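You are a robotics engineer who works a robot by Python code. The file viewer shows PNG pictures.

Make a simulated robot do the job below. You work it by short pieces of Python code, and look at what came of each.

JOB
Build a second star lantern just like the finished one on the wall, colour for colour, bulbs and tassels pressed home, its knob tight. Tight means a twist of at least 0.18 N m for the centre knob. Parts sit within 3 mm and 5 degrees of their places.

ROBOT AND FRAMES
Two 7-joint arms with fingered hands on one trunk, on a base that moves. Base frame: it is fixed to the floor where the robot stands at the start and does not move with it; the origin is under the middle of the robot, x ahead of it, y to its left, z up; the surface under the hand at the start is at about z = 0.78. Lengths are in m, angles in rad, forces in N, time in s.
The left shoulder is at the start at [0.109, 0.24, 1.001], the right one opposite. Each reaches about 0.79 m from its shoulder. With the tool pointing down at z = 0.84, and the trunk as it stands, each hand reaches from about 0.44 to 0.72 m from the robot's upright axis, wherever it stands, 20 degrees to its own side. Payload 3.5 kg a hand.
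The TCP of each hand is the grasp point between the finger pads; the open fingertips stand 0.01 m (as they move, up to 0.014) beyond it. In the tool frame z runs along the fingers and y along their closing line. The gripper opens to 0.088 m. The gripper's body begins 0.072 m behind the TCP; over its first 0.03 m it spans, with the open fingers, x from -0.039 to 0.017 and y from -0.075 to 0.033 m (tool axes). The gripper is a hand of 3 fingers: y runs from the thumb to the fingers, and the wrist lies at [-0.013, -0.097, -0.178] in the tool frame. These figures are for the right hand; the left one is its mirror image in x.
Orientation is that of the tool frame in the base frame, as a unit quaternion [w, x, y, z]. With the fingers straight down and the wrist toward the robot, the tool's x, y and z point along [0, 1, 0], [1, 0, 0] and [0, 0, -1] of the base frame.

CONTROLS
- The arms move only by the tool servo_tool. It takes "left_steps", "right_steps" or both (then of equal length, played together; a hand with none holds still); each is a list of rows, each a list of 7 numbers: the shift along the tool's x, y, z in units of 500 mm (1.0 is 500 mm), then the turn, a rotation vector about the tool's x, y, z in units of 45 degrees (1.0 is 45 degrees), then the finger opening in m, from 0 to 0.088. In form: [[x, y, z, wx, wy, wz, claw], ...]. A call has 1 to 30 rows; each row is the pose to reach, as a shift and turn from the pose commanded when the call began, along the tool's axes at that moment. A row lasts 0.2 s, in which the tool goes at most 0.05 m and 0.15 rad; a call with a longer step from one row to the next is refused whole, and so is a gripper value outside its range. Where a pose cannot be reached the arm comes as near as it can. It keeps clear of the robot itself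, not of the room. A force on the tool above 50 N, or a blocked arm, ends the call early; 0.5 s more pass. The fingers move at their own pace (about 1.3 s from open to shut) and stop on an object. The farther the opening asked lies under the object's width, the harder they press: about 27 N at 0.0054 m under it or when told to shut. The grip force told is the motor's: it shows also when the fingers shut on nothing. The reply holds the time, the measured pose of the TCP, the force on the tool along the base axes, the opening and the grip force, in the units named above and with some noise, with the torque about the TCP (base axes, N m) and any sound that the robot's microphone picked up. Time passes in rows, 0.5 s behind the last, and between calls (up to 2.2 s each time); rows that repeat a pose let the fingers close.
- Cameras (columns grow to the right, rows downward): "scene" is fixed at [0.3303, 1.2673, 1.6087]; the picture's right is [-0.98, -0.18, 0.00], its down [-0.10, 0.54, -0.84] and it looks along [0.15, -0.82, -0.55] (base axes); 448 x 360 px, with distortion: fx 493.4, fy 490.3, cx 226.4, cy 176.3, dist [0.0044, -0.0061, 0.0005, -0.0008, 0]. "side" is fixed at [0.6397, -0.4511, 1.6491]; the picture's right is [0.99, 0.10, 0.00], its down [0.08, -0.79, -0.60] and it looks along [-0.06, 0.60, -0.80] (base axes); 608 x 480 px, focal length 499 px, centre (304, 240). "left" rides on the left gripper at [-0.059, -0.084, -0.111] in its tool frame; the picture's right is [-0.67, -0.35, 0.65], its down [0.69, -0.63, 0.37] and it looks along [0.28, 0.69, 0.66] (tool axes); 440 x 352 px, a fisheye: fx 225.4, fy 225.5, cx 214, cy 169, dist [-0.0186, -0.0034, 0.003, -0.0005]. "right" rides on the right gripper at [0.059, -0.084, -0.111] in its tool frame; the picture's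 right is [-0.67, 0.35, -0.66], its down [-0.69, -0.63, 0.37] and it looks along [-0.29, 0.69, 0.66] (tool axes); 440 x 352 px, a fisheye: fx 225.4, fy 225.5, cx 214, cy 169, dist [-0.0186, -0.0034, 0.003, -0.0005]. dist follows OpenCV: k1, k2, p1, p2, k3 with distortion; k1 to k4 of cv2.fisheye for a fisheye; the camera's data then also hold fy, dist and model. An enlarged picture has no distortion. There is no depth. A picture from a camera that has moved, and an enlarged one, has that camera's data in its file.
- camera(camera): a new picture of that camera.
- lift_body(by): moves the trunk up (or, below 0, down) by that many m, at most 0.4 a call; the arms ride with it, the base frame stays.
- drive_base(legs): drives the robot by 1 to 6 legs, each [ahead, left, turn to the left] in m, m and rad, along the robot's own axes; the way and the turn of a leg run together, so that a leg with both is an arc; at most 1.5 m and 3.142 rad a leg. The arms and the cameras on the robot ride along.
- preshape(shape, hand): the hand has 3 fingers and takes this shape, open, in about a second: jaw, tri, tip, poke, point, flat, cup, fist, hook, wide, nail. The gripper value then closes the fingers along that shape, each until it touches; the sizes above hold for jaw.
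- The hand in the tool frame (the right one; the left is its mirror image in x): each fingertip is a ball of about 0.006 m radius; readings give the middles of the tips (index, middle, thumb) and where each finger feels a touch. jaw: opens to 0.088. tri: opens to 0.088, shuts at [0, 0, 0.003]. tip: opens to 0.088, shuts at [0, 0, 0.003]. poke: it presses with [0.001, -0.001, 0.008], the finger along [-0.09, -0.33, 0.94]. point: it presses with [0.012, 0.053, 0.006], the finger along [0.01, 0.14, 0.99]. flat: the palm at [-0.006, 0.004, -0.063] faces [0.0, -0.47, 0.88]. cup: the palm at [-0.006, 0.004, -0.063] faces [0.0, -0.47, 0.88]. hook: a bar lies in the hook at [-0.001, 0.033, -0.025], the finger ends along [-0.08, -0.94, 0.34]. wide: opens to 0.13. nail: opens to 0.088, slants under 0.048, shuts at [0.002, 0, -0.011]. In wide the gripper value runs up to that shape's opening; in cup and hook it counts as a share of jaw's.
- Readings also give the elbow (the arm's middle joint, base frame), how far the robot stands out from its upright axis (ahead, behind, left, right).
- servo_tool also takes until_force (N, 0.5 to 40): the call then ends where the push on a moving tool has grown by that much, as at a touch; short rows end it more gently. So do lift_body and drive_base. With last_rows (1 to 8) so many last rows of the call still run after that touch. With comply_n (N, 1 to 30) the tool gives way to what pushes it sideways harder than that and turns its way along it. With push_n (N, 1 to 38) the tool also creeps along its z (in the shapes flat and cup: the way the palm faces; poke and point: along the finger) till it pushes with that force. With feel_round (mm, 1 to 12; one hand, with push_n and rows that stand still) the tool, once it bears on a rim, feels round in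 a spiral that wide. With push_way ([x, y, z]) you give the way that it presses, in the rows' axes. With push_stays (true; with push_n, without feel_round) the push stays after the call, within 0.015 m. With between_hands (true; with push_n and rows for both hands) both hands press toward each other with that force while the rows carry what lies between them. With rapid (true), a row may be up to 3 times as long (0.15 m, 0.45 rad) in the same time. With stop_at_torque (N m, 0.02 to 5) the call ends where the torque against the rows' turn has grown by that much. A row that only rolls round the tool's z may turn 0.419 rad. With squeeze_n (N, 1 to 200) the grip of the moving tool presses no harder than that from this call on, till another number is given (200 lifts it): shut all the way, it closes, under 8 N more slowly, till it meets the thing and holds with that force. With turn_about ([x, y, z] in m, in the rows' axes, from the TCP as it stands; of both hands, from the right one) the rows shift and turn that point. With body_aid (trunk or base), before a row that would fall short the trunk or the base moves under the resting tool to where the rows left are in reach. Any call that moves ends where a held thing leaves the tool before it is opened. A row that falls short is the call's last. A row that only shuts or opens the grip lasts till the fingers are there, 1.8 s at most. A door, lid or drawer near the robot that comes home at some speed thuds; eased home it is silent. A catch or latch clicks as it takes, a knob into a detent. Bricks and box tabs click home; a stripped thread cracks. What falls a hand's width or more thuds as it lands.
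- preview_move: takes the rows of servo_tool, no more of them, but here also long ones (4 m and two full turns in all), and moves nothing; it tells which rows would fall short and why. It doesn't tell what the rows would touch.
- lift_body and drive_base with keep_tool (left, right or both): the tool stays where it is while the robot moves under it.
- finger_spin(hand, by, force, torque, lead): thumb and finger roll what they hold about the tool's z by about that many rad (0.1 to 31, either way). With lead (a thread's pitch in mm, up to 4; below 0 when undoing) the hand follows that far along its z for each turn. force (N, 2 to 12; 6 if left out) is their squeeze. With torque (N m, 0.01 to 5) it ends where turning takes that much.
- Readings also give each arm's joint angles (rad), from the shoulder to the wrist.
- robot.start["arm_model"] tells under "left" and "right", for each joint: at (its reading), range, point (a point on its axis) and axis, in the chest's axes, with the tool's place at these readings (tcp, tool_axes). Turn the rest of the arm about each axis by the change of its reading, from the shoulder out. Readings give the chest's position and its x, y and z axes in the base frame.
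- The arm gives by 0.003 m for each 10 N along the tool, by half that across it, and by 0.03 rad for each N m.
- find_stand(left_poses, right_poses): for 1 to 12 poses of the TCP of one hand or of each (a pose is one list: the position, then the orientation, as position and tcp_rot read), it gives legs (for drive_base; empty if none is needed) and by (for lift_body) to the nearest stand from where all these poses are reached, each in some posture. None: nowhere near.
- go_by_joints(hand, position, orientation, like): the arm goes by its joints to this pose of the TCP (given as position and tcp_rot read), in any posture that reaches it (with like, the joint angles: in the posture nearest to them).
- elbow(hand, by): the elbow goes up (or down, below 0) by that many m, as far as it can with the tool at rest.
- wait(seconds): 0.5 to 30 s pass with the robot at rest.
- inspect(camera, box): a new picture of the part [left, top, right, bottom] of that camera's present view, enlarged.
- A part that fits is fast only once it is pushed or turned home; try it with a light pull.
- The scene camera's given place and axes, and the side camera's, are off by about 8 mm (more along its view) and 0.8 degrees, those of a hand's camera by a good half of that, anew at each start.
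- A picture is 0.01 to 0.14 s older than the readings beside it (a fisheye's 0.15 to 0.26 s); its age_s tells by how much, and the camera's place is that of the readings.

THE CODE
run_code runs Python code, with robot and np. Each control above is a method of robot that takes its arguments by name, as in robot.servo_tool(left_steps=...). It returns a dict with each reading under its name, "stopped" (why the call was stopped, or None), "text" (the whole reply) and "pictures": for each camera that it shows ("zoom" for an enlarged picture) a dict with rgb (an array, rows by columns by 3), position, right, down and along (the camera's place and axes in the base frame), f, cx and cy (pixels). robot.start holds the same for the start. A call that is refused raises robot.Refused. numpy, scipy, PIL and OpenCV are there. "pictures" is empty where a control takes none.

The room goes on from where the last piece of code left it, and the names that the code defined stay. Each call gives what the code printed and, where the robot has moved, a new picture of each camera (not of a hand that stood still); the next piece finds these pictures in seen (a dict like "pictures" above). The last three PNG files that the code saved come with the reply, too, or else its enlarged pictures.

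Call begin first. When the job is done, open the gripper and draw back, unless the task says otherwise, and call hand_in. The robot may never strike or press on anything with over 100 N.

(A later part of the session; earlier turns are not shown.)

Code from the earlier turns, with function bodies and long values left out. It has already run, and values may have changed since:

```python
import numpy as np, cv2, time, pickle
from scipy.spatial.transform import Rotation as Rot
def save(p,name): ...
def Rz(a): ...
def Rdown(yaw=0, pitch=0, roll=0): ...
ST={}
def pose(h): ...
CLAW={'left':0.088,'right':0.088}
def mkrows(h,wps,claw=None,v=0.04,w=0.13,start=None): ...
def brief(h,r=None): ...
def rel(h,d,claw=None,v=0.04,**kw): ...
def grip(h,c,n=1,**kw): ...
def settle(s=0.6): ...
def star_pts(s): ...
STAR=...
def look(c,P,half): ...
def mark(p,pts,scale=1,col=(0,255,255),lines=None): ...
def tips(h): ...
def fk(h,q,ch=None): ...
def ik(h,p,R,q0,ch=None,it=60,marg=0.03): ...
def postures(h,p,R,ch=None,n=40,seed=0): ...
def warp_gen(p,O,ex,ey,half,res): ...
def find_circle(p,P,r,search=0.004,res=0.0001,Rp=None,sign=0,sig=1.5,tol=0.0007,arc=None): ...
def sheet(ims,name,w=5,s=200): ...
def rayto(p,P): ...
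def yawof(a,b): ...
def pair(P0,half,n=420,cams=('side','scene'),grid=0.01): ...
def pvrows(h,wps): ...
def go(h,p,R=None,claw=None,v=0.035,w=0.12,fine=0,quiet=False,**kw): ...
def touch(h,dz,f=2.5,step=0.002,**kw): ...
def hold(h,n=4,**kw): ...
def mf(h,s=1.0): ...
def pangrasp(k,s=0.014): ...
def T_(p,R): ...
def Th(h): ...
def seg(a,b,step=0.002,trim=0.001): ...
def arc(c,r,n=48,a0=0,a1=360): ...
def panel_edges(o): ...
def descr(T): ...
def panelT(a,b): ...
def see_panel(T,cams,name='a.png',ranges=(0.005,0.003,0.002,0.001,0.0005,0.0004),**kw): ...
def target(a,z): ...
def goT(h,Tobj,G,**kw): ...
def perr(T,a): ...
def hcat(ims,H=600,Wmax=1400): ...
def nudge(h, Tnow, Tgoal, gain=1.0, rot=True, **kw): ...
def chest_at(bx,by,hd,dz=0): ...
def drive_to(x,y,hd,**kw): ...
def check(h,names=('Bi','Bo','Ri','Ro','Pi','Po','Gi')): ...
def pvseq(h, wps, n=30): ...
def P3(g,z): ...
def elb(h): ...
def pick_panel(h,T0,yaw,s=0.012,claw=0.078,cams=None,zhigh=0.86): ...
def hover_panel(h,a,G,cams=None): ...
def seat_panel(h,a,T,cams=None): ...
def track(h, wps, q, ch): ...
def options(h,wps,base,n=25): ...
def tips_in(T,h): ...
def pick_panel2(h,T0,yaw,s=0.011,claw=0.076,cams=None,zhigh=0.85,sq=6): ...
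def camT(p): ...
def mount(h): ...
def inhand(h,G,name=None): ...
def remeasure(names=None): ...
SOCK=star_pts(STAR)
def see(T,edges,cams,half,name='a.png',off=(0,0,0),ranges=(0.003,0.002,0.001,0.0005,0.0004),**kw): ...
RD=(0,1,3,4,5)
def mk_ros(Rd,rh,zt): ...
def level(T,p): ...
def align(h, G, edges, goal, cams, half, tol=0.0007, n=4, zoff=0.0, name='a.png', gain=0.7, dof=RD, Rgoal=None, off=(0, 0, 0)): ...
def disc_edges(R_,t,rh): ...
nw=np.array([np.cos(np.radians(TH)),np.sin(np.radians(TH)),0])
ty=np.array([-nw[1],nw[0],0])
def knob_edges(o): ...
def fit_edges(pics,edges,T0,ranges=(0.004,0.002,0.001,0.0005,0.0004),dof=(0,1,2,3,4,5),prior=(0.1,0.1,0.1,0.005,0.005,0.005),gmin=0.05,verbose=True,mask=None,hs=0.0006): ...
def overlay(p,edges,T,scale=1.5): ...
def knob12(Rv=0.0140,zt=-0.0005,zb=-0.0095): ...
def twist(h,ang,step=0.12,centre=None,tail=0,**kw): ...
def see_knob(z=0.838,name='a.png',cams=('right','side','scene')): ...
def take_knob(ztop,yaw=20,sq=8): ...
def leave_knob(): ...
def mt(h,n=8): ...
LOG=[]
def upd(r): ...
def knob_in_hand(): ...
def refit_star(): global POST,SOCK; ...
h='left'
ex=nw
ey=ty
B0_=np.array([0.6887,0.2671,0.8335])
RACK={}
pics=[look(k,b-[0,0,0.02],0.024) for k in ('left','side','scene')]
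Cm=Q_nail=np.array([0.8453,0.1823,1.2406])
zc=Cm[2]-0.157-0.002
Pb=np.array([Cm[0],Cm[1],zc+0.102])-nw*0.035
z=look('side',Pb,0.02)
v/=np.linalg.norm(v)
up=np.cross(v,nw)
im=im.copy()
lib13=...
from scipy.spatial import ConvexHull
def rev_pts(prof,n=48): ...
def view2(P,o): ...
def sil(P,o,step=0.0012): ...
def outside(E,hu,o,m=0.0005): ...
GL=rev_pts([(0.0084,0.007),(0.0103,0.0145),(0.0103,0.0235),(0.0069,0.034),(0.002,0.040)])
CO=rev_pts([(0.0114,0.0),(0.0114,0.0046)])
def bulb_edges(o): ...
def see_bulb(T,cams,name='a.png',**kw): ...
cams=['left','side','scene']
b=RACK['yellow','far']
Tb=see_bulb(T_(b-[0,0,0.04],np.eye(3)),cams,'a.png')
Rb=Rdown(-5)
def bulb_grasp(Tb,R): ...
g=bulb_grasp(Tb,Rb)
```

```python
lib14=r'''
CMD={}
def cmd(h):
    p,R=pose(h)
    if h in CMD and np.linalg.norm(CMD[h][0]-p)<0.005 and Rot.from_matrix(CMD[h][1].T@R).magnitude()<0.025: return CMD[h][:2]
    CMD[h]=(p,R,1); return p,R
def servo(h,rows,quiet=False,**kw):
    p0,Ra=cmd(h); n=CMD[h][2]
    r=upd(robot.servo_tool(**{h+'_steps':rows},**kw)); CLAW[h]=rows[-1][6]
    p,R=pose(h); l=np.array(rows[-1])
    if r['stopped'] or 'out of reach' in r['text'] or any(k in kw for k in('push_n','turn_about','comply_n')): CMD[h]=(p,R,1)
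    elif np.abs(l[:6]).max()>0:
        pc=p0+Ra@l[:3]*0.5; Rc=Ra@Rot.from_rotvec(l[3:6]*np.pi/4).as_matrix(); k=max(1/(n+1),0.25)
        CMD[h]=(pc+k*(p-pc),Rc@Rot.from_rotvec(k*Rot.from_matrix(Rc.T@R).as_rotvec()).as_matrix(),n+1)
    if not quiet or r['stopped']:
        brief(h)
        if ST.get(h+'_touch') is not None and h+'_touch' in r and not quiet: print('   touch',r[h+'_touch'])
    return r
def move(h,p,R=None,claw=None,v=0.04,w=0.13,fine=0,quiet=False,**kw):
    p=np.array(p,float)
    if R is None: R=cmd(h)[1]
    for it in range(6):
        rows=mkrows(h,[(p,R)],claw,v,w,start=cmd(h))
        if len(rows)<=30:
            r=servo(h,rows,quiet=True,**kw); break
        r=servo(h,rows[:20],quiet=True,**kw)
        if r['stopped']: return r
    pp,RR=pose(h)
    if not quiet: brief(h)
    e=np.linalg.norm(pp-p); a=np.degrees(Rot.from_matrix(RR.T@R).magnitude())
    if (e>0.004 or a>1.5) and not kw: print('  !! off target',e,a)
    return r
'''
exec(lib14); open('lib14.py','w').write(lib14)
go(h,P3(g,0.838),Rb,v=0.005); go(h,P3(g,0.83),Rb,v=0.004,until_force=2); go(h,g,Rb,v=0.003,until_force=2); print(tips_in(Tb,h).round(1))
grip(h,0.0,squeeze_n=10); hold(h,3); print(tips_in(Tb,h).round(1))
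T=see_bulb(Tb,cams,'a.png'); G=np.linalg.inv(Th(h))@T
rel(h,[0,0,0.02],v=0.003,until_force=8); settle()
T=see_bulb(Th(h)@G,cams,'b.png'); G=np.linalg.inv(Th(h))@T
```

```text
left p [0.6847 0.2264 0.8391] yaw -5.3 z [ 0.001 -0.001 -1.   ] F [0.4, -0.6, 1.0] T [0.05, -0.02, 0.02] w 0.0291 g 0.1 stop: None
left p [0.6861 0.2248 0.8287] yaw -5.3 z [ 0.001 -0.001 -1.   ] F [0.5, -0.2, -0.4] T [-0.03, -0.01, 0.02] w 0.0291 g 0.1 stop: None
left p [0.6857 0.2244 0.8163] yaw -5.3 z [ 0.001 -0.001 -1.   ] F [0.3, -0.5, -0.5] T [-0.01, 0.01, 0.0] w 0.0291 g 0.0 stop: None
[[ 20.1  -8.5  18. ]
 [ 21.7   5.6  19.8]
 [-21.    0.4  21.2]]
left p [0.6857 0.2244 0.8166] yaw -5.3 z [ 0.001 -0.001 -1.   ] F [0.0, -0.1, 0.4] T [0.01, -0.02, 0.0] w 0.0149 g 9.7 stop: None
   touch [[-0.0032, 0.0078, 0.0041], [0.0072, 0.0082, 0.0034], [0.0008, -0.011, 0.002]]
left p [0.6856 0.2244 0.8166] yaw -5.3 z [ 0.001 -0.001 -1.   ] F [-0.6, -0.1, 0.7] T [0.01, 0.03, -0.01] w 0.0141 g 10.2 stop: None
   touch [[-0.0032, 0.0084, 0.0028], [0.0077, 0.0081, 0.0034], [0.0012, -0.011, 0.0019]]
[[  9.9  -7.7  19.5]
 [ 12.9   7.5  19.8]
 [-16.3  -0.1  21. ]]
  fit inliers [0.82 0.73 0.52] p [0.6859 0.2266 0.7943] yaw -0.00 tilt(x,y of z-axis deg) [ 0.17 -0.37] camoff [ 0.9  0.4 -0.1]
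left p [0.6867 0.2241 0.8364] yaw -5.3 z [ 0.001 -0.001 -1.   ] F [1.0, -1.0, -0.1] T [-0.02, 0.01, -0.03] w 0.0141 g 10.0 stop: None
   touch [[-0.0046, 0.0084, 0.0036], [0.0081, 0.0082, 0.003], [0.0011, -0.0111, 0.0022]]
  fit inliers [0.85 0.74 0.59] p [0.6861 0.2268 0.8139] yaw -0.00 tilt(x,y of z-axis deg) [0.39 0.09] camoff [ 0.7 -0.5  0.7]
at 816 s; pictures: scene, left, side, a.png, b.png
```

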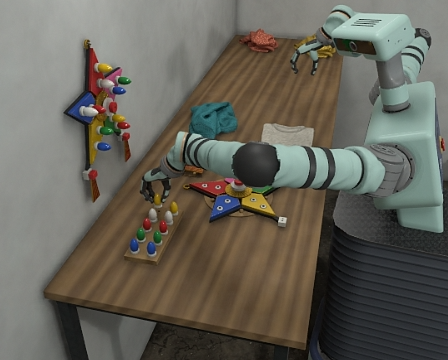

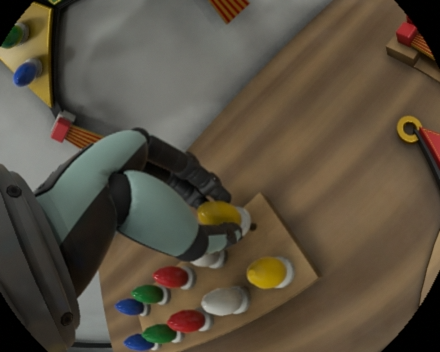

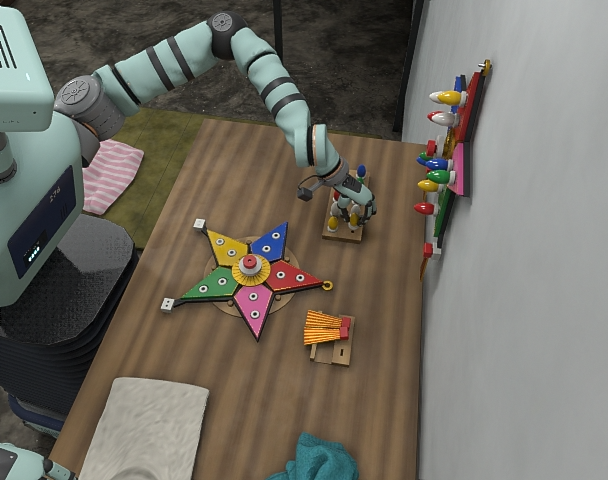

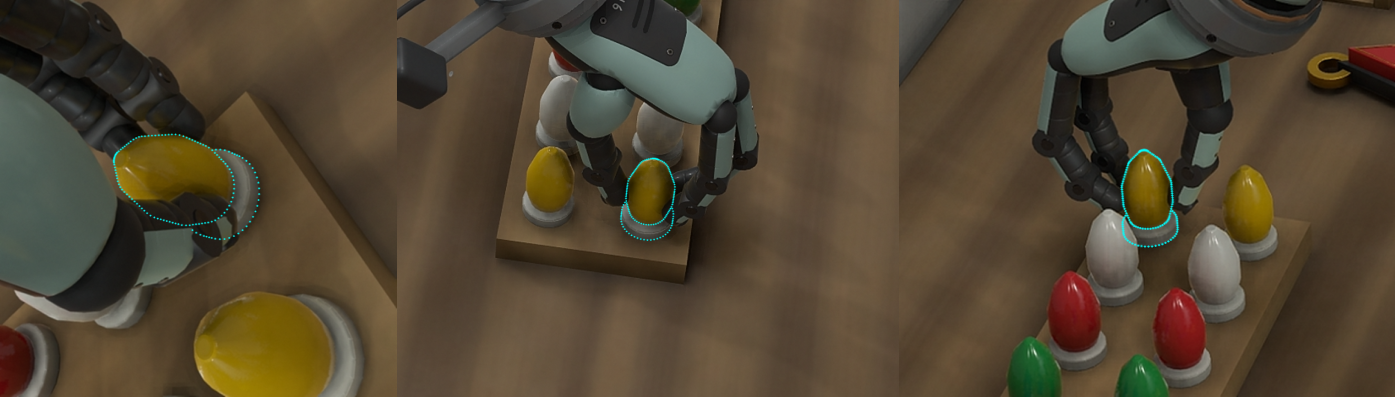

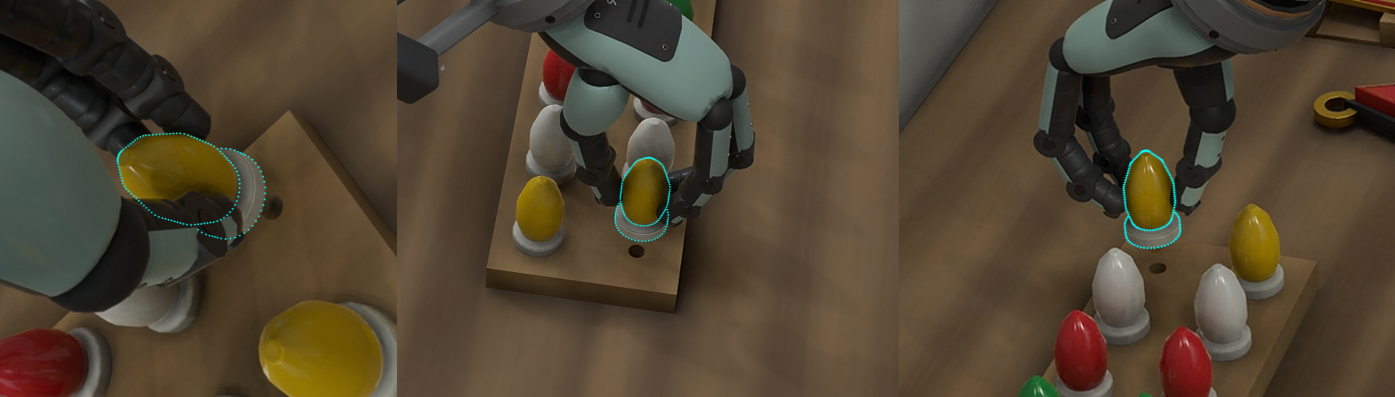

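```python
rel(h,[0,0,0.045],v=0.015,quiet=True)
go(h,[0.60,0.25,0.885],Rb,v=0.02,quiet=True)
Rt=Rot.from_euler('x',35,degrees=True).as_matrix()@Rb
go(h,[0.60,0.27,0.885],Rt,v=0.02,w=0.08); settle()
T=see_bulb(Th(h)@G,cams,'a.png')
z=look('scene',T[:3,3],0.02); v=T[:3,3]-z['position']; print(np.degrees(np.arcsin(v@T[:3,2]/np.linalg.norm(v)))); v-=T[:3,2]*(v@T[:3,2]); v/=np.linalg.norm(v)
im,bk2=warp_gen(z,T[:3,3],T[:3,2],np.cross(T[:3,2],v),0.02,0.0001); im=im.copy()
for k in range(0,400,50): cv2.line(im,(0,k),(12,k),(255,255,0),1); cv2.line(im,(k,0),(k,12),(255,255,0),1)
save(im,'b.png')
go(h,[0.60,0.25,0.885],Rb,v=0.02,w=0.08)
```

```text
left p [0.5999 0.2689 0.8848] yaw -4.0 z [-0.001  0.571 -0.821] F [0.6, 0.1, 0.4] T [-0.02, -0.01, 0.0] w 0.0132 g 10.1 stop: None
  fit inliers [0.74 0.34 0.69] p [0.5994 0.2848 0.8693] yaw 0.73 tilt(x,y of z-axis deg) [  1.   -33.73] camoff [-0.8  0.3 -1. ]
-1.0528879655649148
left p [0.6007 0.2501 0.8868] yaw -4.8 z [-0.003  0.    -1.   ] F [0.0, 0.3, 0.1] T [0.01, 0.01, 0.02] w 0.0132 g 9.9 stop: None
at 823 s; pictures: scene, left, side, a.png, b.png
```

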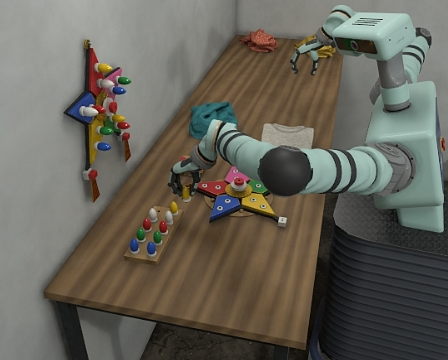

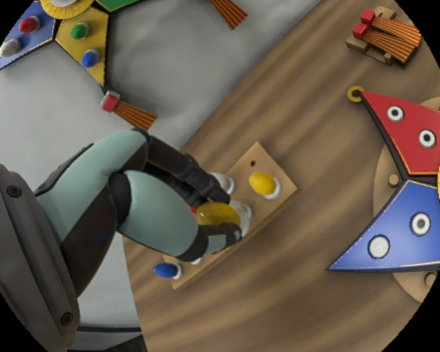

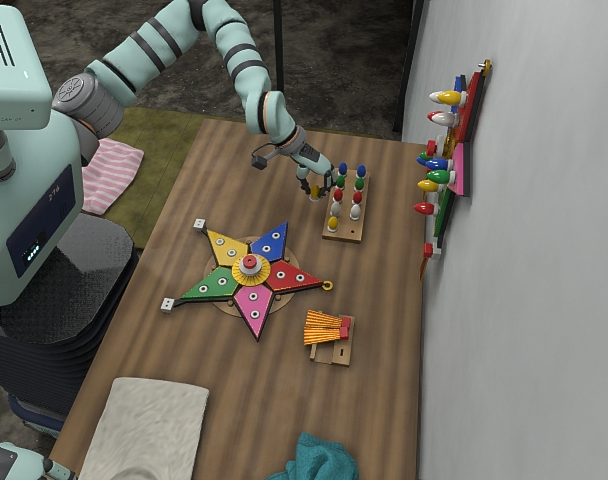

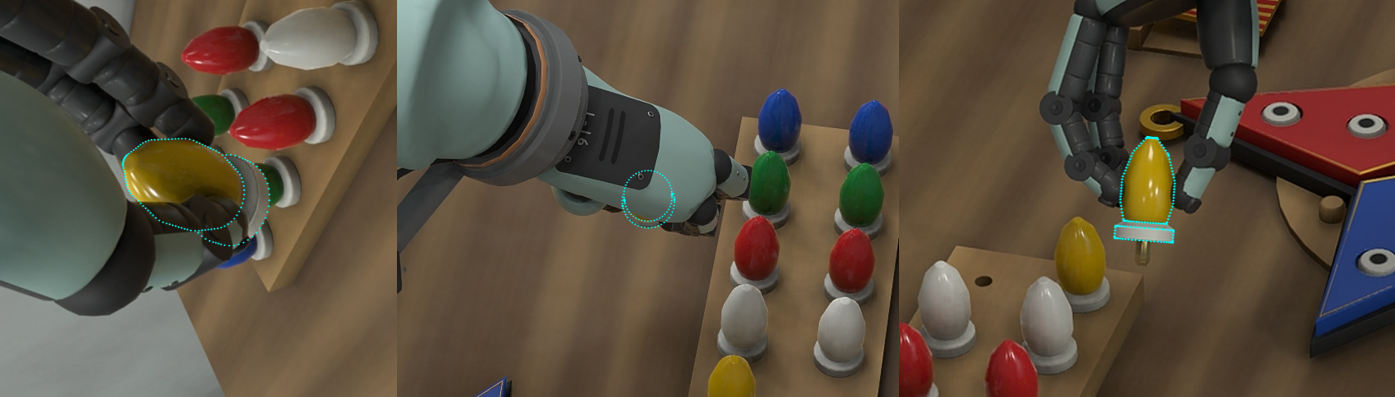

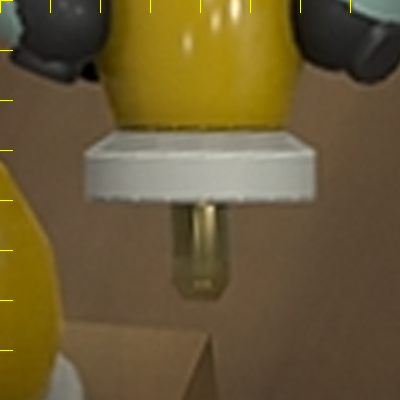

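```python
def bulb_over(h,G,k,yaw,cams):
    T=Th(h)@G; p,R=pose(h); y0=np.degrees(np.arctan2(R[1,1],R[0,1]))
    Rl=Rz(yaw-y0)@level(T,T[:3,3])[:3,:3]
    goT(h,T_(P3(SOCK[k],0.863),Rl),G,v=0.025,w=0.1,quiet=True); elb(h)
    goT(h,T_(P3(SOCK[k],0.8175),Rl),G,v=0.012,quiet=True); settle()
    return align(h,G,bulb_edges,P3(SOCK[k],0.8155),cams,0.026,zoff=-0.01,tol=0.0008,off=(0,0,0.016),gain=0.6)
T,G=bulb_over(h,G,'Gi',-30,cams)
touch(h,0.016,f=4,step=0.001); print(mf(h))
T=see_bulb(Th(h)@G,cams,'b.png'); G=np.linalg.inv(Th(h))@T; print((T[:3,3]-SOCK['Gi'])*1000)
```

```text
elbow [0.4002, 0.3892, 1.176] q [2.344, 1.079, -1.763, 2.423, 1.494, -1.295, 2.042]
  fit inliers [0.79 0.54 0.59] p [0.4303 0.068  0.8161] yaw -24.75 tilt(x,y of z-axis deg) [ 2.37 -0.11] camoff [0.2 0.5 0.4]
   err mm [-0.15  0.95  0.64] tilt 2.4
  fit inliers [0.76 0.52 0.54] p [0.43   0.0667 0.8164] yaw -24.72 tilt(x,y of z-axis deg) [ 0.32 -0.67] camoff [ 0.1  0.3 -0.4]
   err mm [-0.07 -0.27  0.93] tilt 0.7
left p [0.4295 0.0632 0.8288] yaw -30.0 z [ 0.034 -0.006 -0.999] F [-0.1, -0.3, 1.3] T [-0.02, 0.0, -0.01] w 0.0132 g 10.4 stop: stopped in row 12 (left hand): the force on the tool changed by as much as was asked; the commanded pose now lies on the row's line, as far along as the tool got
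   touch [[-0.003, 0.007, 0.0033], [0.008, 0.0092, 0.0036], [0.0009, -0.0101, 0.0023]]
[-0.07  0.26  0.83]
  fit inliers [0.8  0.55 0.58] p [0.43   0.0667 0.8072] yaw -24.72 tilt(x,y of z-axis deg) [ 0.45 -1.07] camoff [0.3 0.3 0.6]
[ 0.0167 -0.3661  5.3821]
at 833 s; pictures: scene, left, side, a.png, b.png
```

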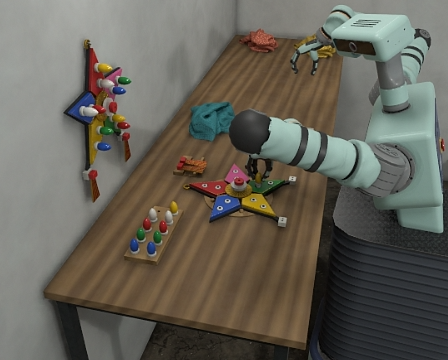

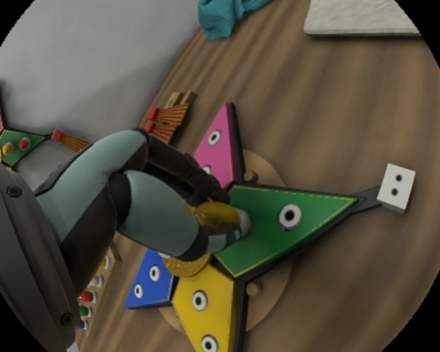

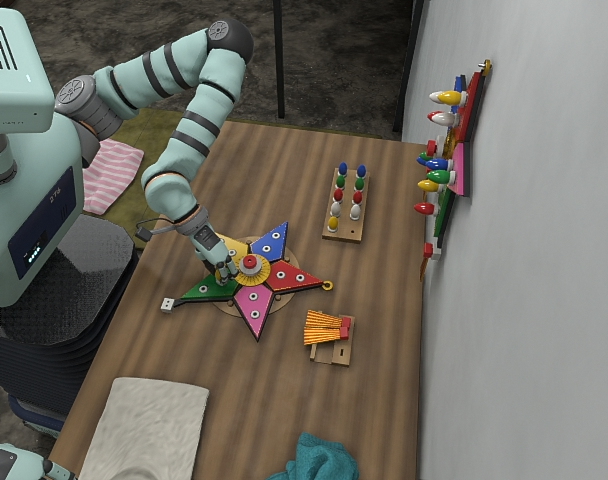

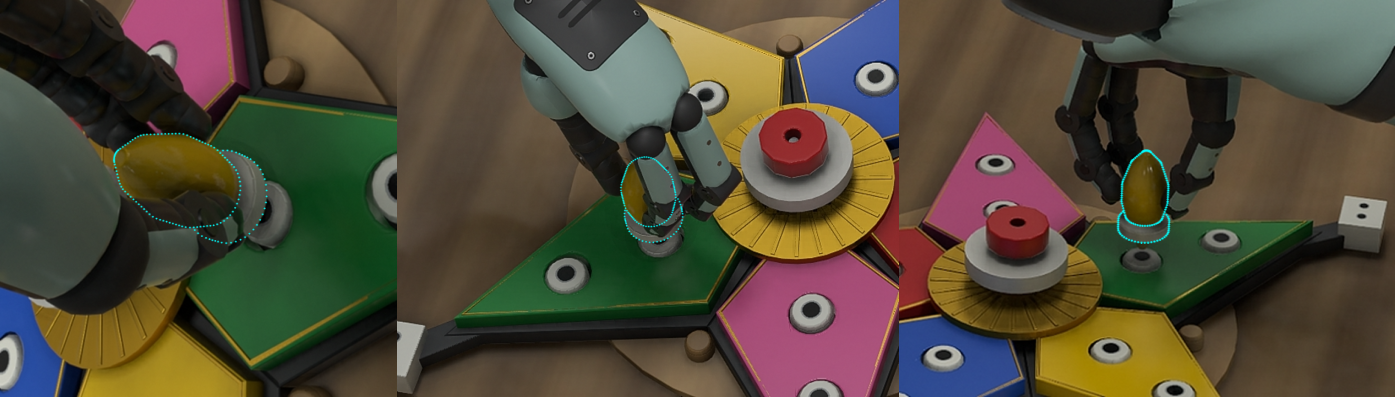

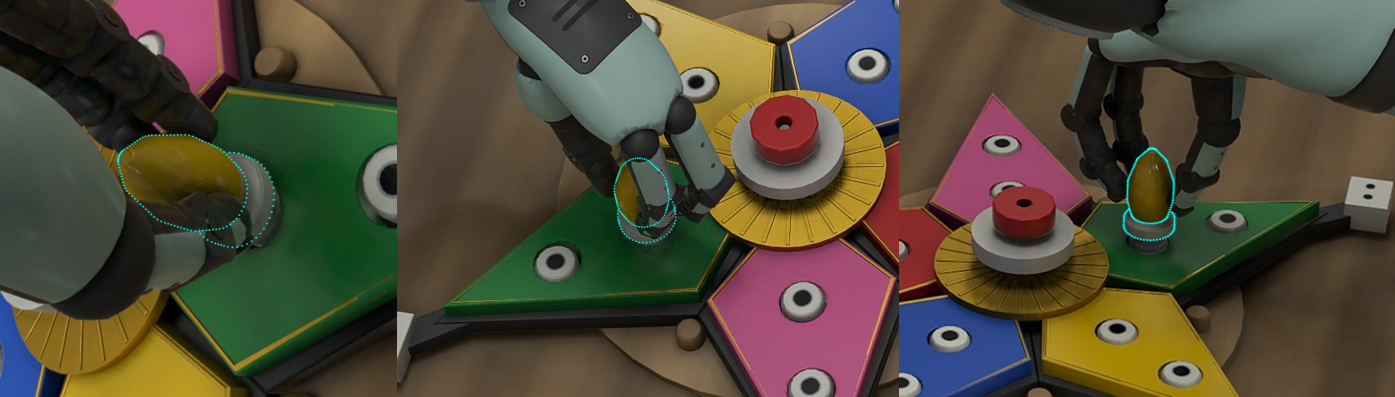

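```python
def press(h,f,n=8):
    p,R=pose(h); ax=R.T@np.array([0,0,-1.])
    return hold(h,n,push_n=f,push_way=[float(x) for x in ax])
for f in (7,11):
    r=press(h,f); print(r.get(h+'_mean force')); settle()
    T=see_bulb(Th(h)@G,cams,'b.png'); G=np.linalg.inv(Th(h))@T; print((T[:3,3]-SOCK['Gi'])*1000,G[:3,3])
```

```text
left p [0.4296 0.0623 0.8276] yaw -30.0 z [ 0.036 -0.007 -0.999] F [-1.6, 0.8, 6.7] T [0.03, -0.02, -0.01] w 0.0133 g 9.7 stop: None
   touch [[-0.0036, 0.0073, 0.003], [0.0083, 0.0089, 0.0029], [0.0012, -0.0099, 0.0021]]
[-0.16, -0.37, 5.59]
  fit inliers [0.77 0.5  0.56] p [0.43   0.0667 0.8059] yaw -24.71 tilt(x,y of z-axis deg) [ 0.7  -1.55] camoff [-1.1  0.5 -0.3]
[ 0.0158 -0.375   4.0996] [ 0.0038 -0.0026  0.0217]
   >> heard: snap
left p [0.4282 0.0622 0.8216] yaw -30.1 z [ 0.036 -0.007 -0.999] F [-1.2, -0.7, 8.6] T [-0.03, -0.03, -0.01] w 0.0146 g 10.5 stop: None
   touch [[-0.0027, 0.008, 0.0031], [0.0083, 0.0091, 0.0032], [0.0012, -0.0102, 0.0026]]
[-0.18, -0.39, 6.75]
  fit inliers [0.6  0.6  0.52] p [0.43   0.0669 0.8017] yaw -24.83 tilt(x,y of z-axis deg) [0.47 0.48] camoff [0.1 0.5 0.6]
[-0.0586 -0.1362 -0.1436] [ 0.0047 -0.0015  0.0199]
at 838 s; pictures: scene, left, side, b.png
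```

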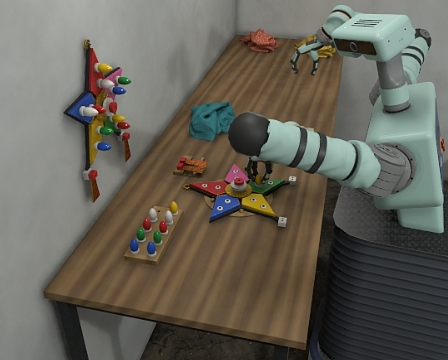

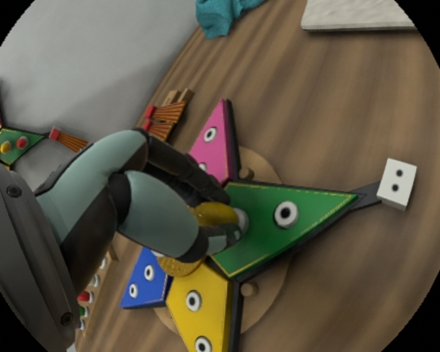

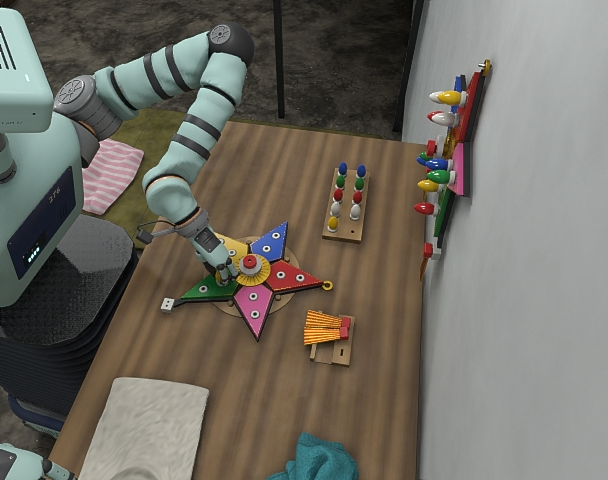

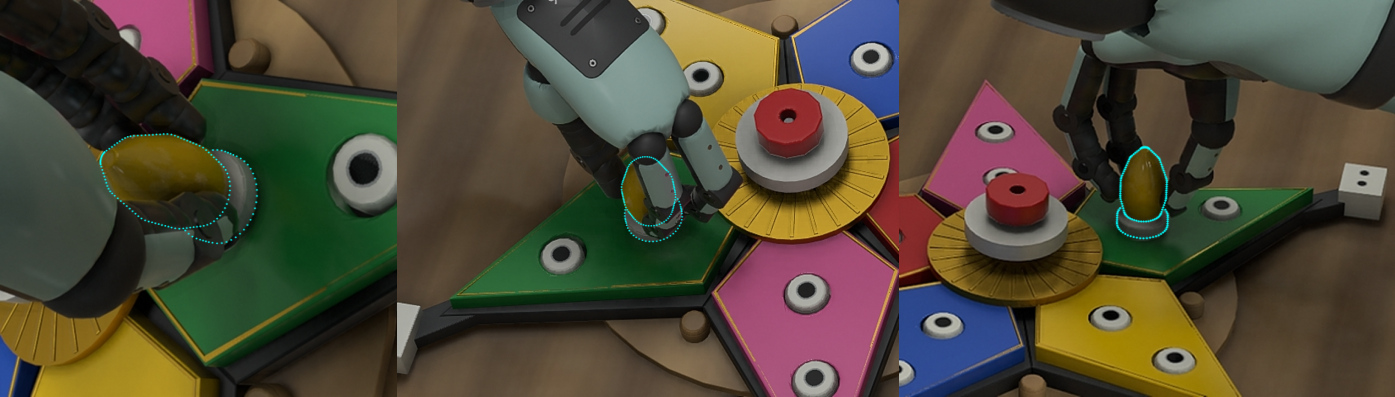

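```python
lib15=r'''
def release_bulb(h):
    grip(h,0.030,quiet=True); p,R=cmd(h)
    r=go(h,p+[0,0,0.03],R,v=0.006,quiet=True,until_force=4)
    if r['stopped']: raise RuntimeError('touch on lift')
    go(h,P3(p,0.885),R,v=0.02,quiet=True)
def bulb_grasp(Tb,R): return Tb[:3,3]+Tb[:3,2]*0.020-R@np.array([0.0015,-0.001,0.003])
def take_bulb(h,key,yaw=-5):
    b=RACK[key]+[0.0004,0.0006,0.0005]; Rb=Rdown(yaw); Tb=T_(b-[0,0,0.04],np.eye(3)); g=bulb_grasp(Tb,Rb)
    go(h,P3(g,0.885),Rb,claw=0.029,quiet=True); elb(h)
    go(h,P3(g,0.848),Rb,v=0.015,quiet=True); settle()
    Tb=see_bulb(Tb,cams,None,dof=(3,4),ranges=(0.002,0.001,0.0005,0.0004)); 
    if np.linalg.norm(Tb[:2,3]-b[:2])>0.002: raise RuntimeError('bulb not where expected')
    g=bulb_grasp(Tb,Rb)
    r=go(h,g,Rb,v=0.003,until_force=2.5,quiet=True)
    if r['stopped']: raise RuntimeError('touch on the way down')
    grip(h,0.0,squeeze_n=12,quiet=True); hold(h,3,quiet=True); print('  grip',ST[h+'_width'],ST[h+'_grasp_force'],ST[h+'_touch'])
    G=np.linalg.inv(Th(h))@Tb
    r=rel(h,[0,0,0.02],v=0.003,until_force=8,quiet=True)
    if r['stopped']: raise RuntimeError('bulb stuck')
    settle(); T=see_bulb(Th(h)@G,cams,None); G=np.linalg.inv(Th(h))@T
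    if T[2,3]<0.808: raise RuntimeError('bulb not lifted')
    p,R=cmd(h); go(h,P3(p,0.887),R,v=0.02,quiet=True)
    return G
def seat_bulb(h,G,k):
    n0=len(LOG)
    touch(h,0.015,f=4,step=0.001,quiet=True); settle()
    T=see_bulb(Th(h)@G,cams,'b.png'); G=np.linalg.inv(Th(h))@T; e=(T[:3,3]-SOCK[k])*1000; print('  at resistance',e)
    if e[2]>7.5: raise RuntimeError('pin not in')
    for f in (11,13,16):
        r=press(h,f,9); settle()
        T=see_bulb(Th(h)@G,cams,'b.png'); G=np.linalg.inv(Th(h))@T; e=(T[:3,3]-SOCK[k])*1000; print('  pressed',f,e)
        if e[2]<0.6 and any('snap' in l[1] for l in LOG[n0:]): return T
    raise RuntimeError('not home')
def do_bulb(key,k,yaws):
    h='left'; print('==',key,'->',k)
    b=RACK[key]
    for yaw in yaws:
        t=pvseq(h,[(P3(b,0.885),Rdown(-5)),(P3(b,0.817),Rdown(-5)),(P3(b,0.885),Rdown(-5)),(P3(SOCK[k],0.885),Rdown(yaw)),(P3(SOCK[k],0.82),Rdown(yaw))])
        if 'every row' in t: break
        print(yaw,t)
    else: raise RuntimeError('no yaw')
    G=take_bulb(h,key); T,G=bulb_over(h,G,k,yaw,cams); seat_bulb(h,G,k); release_bulb(h); DONE[k]=key
'''
exec(lib15); open('lib15.py','w').write(lib15)
DONE={'Gi':('yellow','far')}
release_bulb(h)
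do_bulb(('white','far'),'Ri',(-55,-65,-45))
do_bulb(('yellow','near'),'Ro',(-60,-70,-55))
```

```text
== ('white', 'far') -> Ri
  elbow [0.3776, 0.4747, 1.1212] q [2.082, 1.365, -1.798, 1.646, 1.648, -1.056, 1.244]
  fit inliers [0.82 0.92 0.61] p [0.6892 0.2675 0.794 ] yaw 0.00 tilt(x,y of z-axis deg) [0. 0.] camoff [-0.1  0.1  0.4]
  grip 0.0121 12.4 [[-0.0035, 0.0078, 0.0037], [0.0081, 0.0082, 0.0023], [0.0014, -0.0112, 0.0017]]
  fit inliers [0.82 0.79 0.61] p [0.6889 0.2695 0.8131] yaw 0.16 tilt(x,y of z-axis deg) [1.03 0.09] camoff [-0.2 -1.7  0.5]
  elbow [0.3954, 0.4441, 1.1238] q [2.087, 1.255, -1.658, 2.016, 1.728, -0.857, 0.761]
  fit inliers [0.76 0.61 0.67] p [0.5444 0.0958 0.8179] yaw -50.15 tilt(x,y of z-axis deg) [-0.96  0.05] camoff [-0.1  1.7  0. ]
   err mm [-0.18  1.55  2.43] tilt 1.0
  fit inliers [0.78 0.53 0.66] p [0.545  0.0952 0.8166] yaw -50.05 tilt(x,y of z-axis deg) [-0.53  0.03] camoff [-0.1  0.7  0.1]
   err mm [0.37 0.94 1.06] tilt 0.5
  fit inliers [0.77 0.59 0.64] p [0.5445 0.0946 0.8161] yaw -50.16 tilt(x,y of z-axis deg) [ 0.09 -0.32] camoff [-0.1 -0.7 -0. ]
   err mm [-0.23  0.37  0.61] tilt 0.3
left p [0.5427 0.0918 0.8294] yaw -55.1 z [-0.005 -0.006 -1.   ] F [0.5, 0.5, 0.8] T [0.02, -0.02, -0.02] w 0.0123 g 12.3 stop: stopped in row 12 (left hand): the force on the tool changed by as much as was asked; the commanded pose now lies on the row's line, as far along as the tool got
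  fit inliers [0.78 0.61 0.68] p [0.545  0.0943 0.8073] yaw -50.16 tilt(x,y of z-axis deg) [-0.16 -0.92] camoff [-0.5  0.9 -0.8]
  at resistance [0.3009 0.042  5.4718]
   >> heard: snap
left p [0.544  0.0921 0.8229] yaw -54.8 z [ 0.001 -0.008 -1.   ] F [0.3, 0.5, 9.5] T [0.0, 0.02, 0.01] w 0.0124 g 11.4 stop: None
   touch [[-0.0025, 0.0084, 0.0038], [0.0079, 0.0077, 0.0029], [0.0006, -0.0113, 0.0021]]
  fit inliers [0.8  0.6  0.57] p [0.545  0.0944 0.8015] yaw -50.05 tilt(x,y of z-axis deg) [-0.35 -0.64] camoff [-0.1  1.6 -0.2]
  pressed 11 [ 0.2605  0.1194 -0.3057]
== ('yellow', 'near') -> Ro
  elbow [0.3702, 0.4728, 1.1322] q [2.14, 1.372, -1.812, 1.862, 1.571, -1.154, 1.517]
  fit inliers [0.78 0.9  0.49] p [0.642  0.2293 0.794 ] yaw 0.00 tilt(x,y of z-axis deg) [0. 0.] camoff [-0.8  0.5 -0. ]
  grip 0.0129 11.6 [[-0.004, 0.0082, 0.0041], [0.0075, 0.0081, 0.0028], [0.0005, -0.0108, 0.0013]]
  fit inliers [0.73 0.7  0.5 ] p [0.6411 0.2305 0.8152] yaw 0.01 tilt(x,y of z-axis deg) [ 0.46 -1.5 ] camoff [0.4 0.6 0.4]
  elbow [0.407, 0.4341, 1.1099] q [1.981, 1.189, -1.571, 1.789, 1.958, -0.862, 0.391]
  fit inliers [0.72 0.67 0.58] p [0.5838 0.0911 0.8174] yaw -55.03 tilt(x,y of z-axis deg) [1.01 0.96] camoff [ 1.1  1.6 -1. ]
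   err mm [-0.95 -0.09  1.87] tilt 1.4
  fit inliers [0.72 0.74 0.55] p [0.584  0.0912 0.8158] yaw -55.14 tilt(x,y of z-axis deg) [0.46 0.28] camoff [-0.   0.1 -1. ]
   err mm [-0.6   0.12  0.32] tilt 0.5
left p [0.5831 0.0885 0.8285] yaw -60.1 z [-0.007 -0.014 -1.   ] F [-0.7, 0.0, 1.5] T [0.0, -0.03, -0.01] w 0.0133 g 11.9 stop: stopped in row 13 (left hand): the force on the tool changed by as much as was asked; the commanded pose now lies on the row's line, as far along as the tool got
  fit inliers [0.79 0.59 0.6 ] p [0.5849 0.0911 0.8072] yaw -55.14 tilt(x,y of z-axis deg) [-0.34 -0.47] camoff [-0.3 -0.3  0.3]
  at resistance [0.3704 0.0819 5.4359]
   >> heard: snap
left p [0.5824 0.0879 0.822 ] yaw -60.1 z [-0.005 -0.012 -1.   ] F [0.9, 0.0, 10.4] T [0.03, -0.02, -0.02] w 0.0131 g 12.1 stop: None
   touch [[-0.0033, 0.0083, 0.0031], [0.008, 0.0082, 0.0032], [-0.0006, -0.0112, 0.0016]]
  fit inliers [0.78 0.69 0.61] p [0.5849 0.0908 0.8018] yaw -55.14 tilt(x,y of z-axis deg) [-1.81 -0.82] camoff [0.8 0.1 0. ]
  pressed 11 [ 0.3627 -0.2493 -0.0341]
at 900 s; pictures: scene, left, side, a.png, b.png
```

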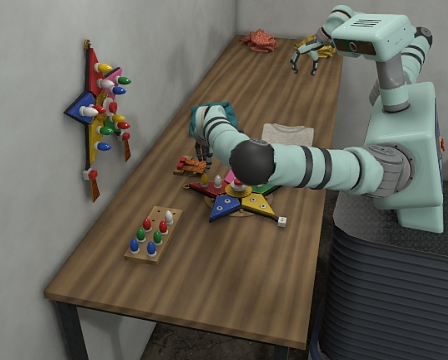

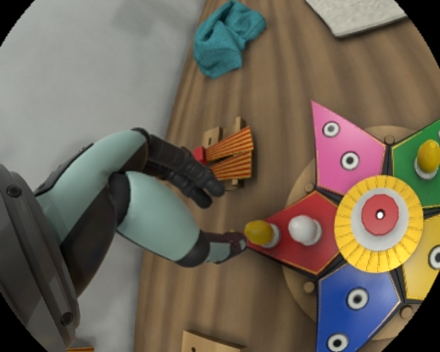

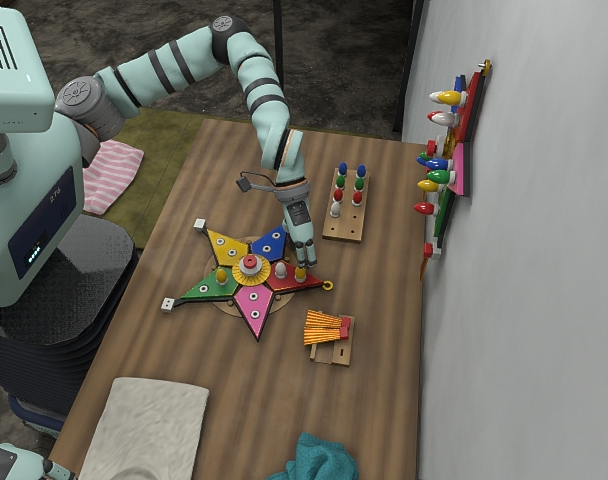

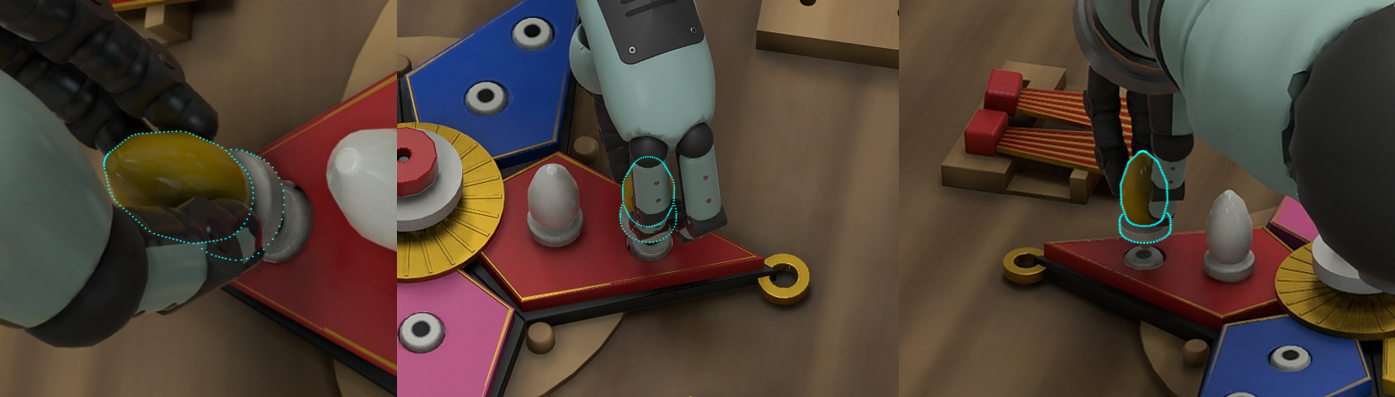

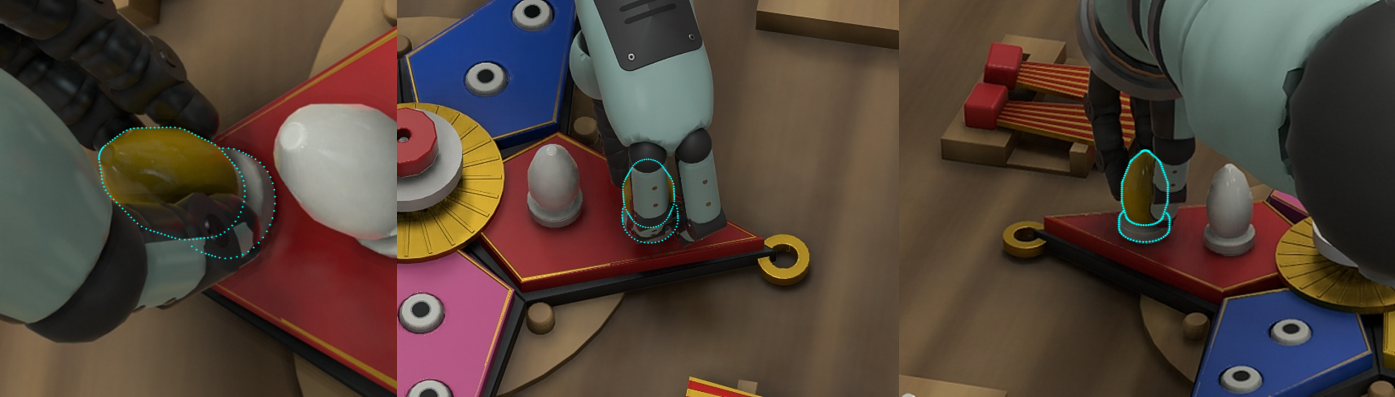

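```python
_seat=seat_bulb
def seat_bulb(h,G,k):
    global SOCK
    T=_seat(h,G,k); STAR[:2]+=0.6*(T[:2,3]-SOCK[k][:2]); SOCK=star_pts(STAR); return T
STAR[0]+=0.0003; SOCK=star_pts(STAR)
do_bulb(('white','near'),'Bo',(-20,-30))
do_bulb(('red','far'),'Bi',(-15,-25))
do_bulb(('red','near'),'Go',(-50,-40,-60))
```

```text
== ('white', 'near') -> Bo
  elbow [0.3553, 0.4989, 1.1218] q [2.117, 1.478, -1.801, 1.874, 1.573, -1.115, 1.403]
  fit inliers [0.8  0.94 0.62] p [0.6453 0.271  0.794 ] yaw 0.00 tilt(x,y of z-axis deg) [0. 0.] camoff [0.9 0.2 1.3]
  grip 0.0125 10.7 [[-0.004, 0.008, 0.0044], [0.0083, 0.0079, 0.0027], [0.0001, -0.0113, 0.0035]]
  fit inliers [0.78 0.73 0.56] p [0.6457 0.2719 0.8146] yaw 0.01 tilt(x,y of z-axis deg) [ 1.67 -0.63] camoff [ 0.4 -0.1  0.3]
  elbow [0.3414, 0.5031, 1.1382] q [2.197, 1.517, -1.787, 2.328, 1.457, -1.182, 1.632]
  fit inliers [0.79 0.72 0.78] p [0.5222 0.1941 0.8178] yaw -14.53 tilt(x,y of z-axis deg) [ 0.09 -0.21] camoff [1.  1.2 0.1]
   err mm [-0.32  0.77  2.26] tilt 0.2
  fit inliers [0.78 0.74 0.79] p [0.5226 0.1935 0.8163] yaw -14.43 tilt(x,y of z-axis deg) [-0.  0.] camoff [ 0.   0.5 -0.4]
   err mm [0.14 0.16 0.84] tilt 0.0
left p [0.5233 0.1909 0.828 ] yaw -19.7 z [ 0.022 -0.021 -1.   ] F [-1.2, -0.4, 0.6] T [0.01, 0.04, 0.02] w 0.012 g 11.6 stop: stopped in row 11 (left hand): the force on the tool changed by as much as was asked; the commanded pose now lies on the row's line, as far along as the tool got
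  fit inliers [0.74 0.72 0.69] p [0.5229 0.1933 0.8069] yaw -14.52 tilt(x,y of z-axis deg) [0.4  1.46] camoff [ 0.4  0.2 -0.1]
  at resistance [ 0.464  -0.0626  5.141 ]
   >> heard: snap
left p [0.5226 0.1893 0.8218] yaw -19.6 z [ 0.028 -0.022 -0.999] F [-1.6, -0.5, 8.3] T [-0.01, 0.05, -0.02] w 0.0117 g 11.5 stop: None
   touch [[-0.0028, 0.0073, 0.0028], [0.007, 0.0082, 0.0027], [0.0003, -0.0124, 0.0029]]
  fit inliers [0.81 0.72 0.67] p [0.5229 0.1935 0.8015] yaw -14.52 tilt(x,y of z-axis deg) [ 0.13 -0.02] camoff [0.4 0.  0.2]
  pressed 11 [ 0.4055  0.1601 -0.3357]
== ('red', 'far') -> Bi
  elbow [0.3643, 0.4954, 1.1121] q [2.014, 1.443, -1.742, 1.625, 1.66, -1.025, 1.121]
  fit inliers [0.78 0.79 0.43] p [0.6925 0.3095 0.794 ] yaw 0.00 tilt(x,y of z-axis deg) [0. 0.] camoff [ 0.7 -0.2 -0.5]
  grip 0.0112 11.1 [[-0.0041, 0.0078, 0.0035], [0.0068, 0.008, 0.0029], [0.0011, -0.011, 0.0032]]
  fit inliers [0.74 0.74 0.55] p [0.6927 0.3102 0.8157] yaw 0.07 tilt(x,y of z-axis deg) [ 3.91 -1.98] camoff [ 0.3  1.1 -0.5]
  elbow [0.3686, 0.4733, 1.1411] q [2.21, 1.382, -1.758, 2.381, 1.419, -1.333, 1.967]
  fit inliers [0.71 0.68 0.54] p [0.5091 0.1573 0.8173] yaw -9.71 tilt(x,y of z-axis deg) [0.15 1.18] camoff [-0.7  0.5 -1.1]
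   err mm [1.74 0.54 1.8 ] tilt 1.2
  fit inliers [0.74 0.66 0.47] p [0.509  0.1571 0.8162] yaw -9.68 tilt(x,y of z-axis deg) [0.01 0.66] camoff [-0.1  0.1  0.2]
   err mm [1.64 0.37 0.67] tilt 0.7
  fit inliers [0.73 0.63 0.54] p [0.5076 0.1573 0.8158] yaw -9.66 tilt(x,y of z-axis deg) [0.27 0.36] camoff [0.  0.7 0.3]
   err mm [0.26 0.67 0.31] tilt 0.4
left p [0.508  0.1535 0.8288] yaw -14.9 z [ 0.066 -0.02  -0.998] F [0.8, 0.4, 2.2] T [-0.01, 0.02, 0.0] w 0.0088 g 12.3 stop: stopped in row 12 (left hand): the force on the tool changed by as much as was asked; the commanded pose now lies on the row's line, as far along as the tool got
  fit inliers [0.71 0.64 0.56] p [0.5073 0.1569 0.807 ] yaw -9.67 tilt(x,y of z-axis deg) [-1.11 -0.79] camoff [0.2 0.8 0.5]
  at resistance [-0.0188  0.272   5.2053]
   >> heard: snap
left p [0.508  0.1533 0.8239] yaw -14.9 z [ 0.064 -0.021 -0.998] F [0.2, 0.2, 8.5] T [0.01, 0.02, 0.02] w 0.0088 g 11.6 stop: None
   touch [[-0.0035, 0.0078, 0.003], [0.008, 0.0081, 0.0032], [-0.0004, -0.0109, 0.0025]]
  fit inliers [0.75 0.7  0.56] p [0.5074 0.157  0.8016] yaw -9.68 tilt(x,y of z-axis deg) [-0.65 -1.09] camoff [ 1.2 -0.7  0.2]
  pressed 11 [ 0.0545  0.3823 -0.2137]
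== ('red', 'near') -> Go
  elbow [0.3356, 0.5178, 1.1161] q [2.093, 1.567, -1.805, 1.833, 1.618, -1.047, 1.225]
  fit inliers [0.77 0.76 0.57] p [0.6488 0.3129 0.794 ] yaw 0.00 tilt(x,y of z-axis deg) [0. 0.] camoff [-0.2  1.   0. ]
  grip 0.0127 8.7 [[-0.0031, 0.0105, 0.0026], [0.0082, 0.0088, 0.004], [0.0003, -0.0099, 0.0026]]
  fit inliers [0.74 0.81 0.73] p [0.6497 0.3135 0.8143] yaw -0.00 tilt(x,y of z-axis deg) [1.48 0.23] camoff [-0.7  0.2  0.1]
  elbow [0.4041, 0.3955, 1.1565] q [2.279, 1.1, -1.669, 2.475, 1.421, -1.133, 1.726]
  fit inliers [0.79 0.43 0.51] p [0.3957 0.0479 0.8167] yaw -45.07 tilt(x,y of z-axis deg) [0.34 1.24] camoff [ 0.3  1.7 -0.2]
   err mm [-0.82  1.1   1.19] tilt 1.3
  fit inliers [0.8  0.39 0.6 ] p [0.3961 0.0459 0.8162] yaw -45.02 tilt(x,y of z-axis deg) [0.34 0.59] camoff [ 0.1  0.8 -0.2]
   err mm [-0.48 -0.75  0.7 ] tilt 0.7
  fit inliers [0.79 0.44 0.63] p [0.3971 0.0466 0.8158] yaw -45.01 tilt(x,y of z-axis deg) [ 0.27 -0.61] camoff [0.4 0.3 0.8]
   err mm [0.55 0.1  0.26] tilt 0.7
left p [0.3958 0.0454 0.8284] yaw -50.0 z [ 0.031  0.003 -1.   ] F [-0.6, 1.8, -1.2] T [-0.01, -0.01, -0.03] w 0.013 g 11.7 stop: stopped in row 12 (left hand): the force on the tool changed by as much as was asked; the commanded pose now lies on the row's line, as far along as the tool got
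  fit inliers [0.79 0.33 0.56] p [0.3964 0.046  0.8067] yaw -45.04 tilt(x,y of z-axis deg) [2.11 0.4 ] camoff [-0.   0.8 -0.2]
  at resistance [-0.1101 -0.6264  4.9323]
   >> heard: snap
left p [0.3948 0.0452 0.8212] yaw -50.0 z [ 0.033  0.003 -0.999] F [-1.5, 1.4, 7.5] T [0.01, 0.0, -0.03] w 0.0137 g 12.4 stop: None
   touch [[-0.0022, 0.0089, 0.003], [0.0087, 0.0094, 0.0031], [-0.0002, -0.0097, 0.0028]]
  fit inliers [0.72 0.31 0.58] p [0.3965 0.0461 0.8012] yaw -45.00 tilt(x,y of z-axis deg) [ 0.95 -1.1 ] camoff [-0.1  0.4 -0.6]
  pressed 11 [ 0.0587 -0.4417 -0.6241]
at 989 s; pictures: scene, left, side, a.png, b.png
```

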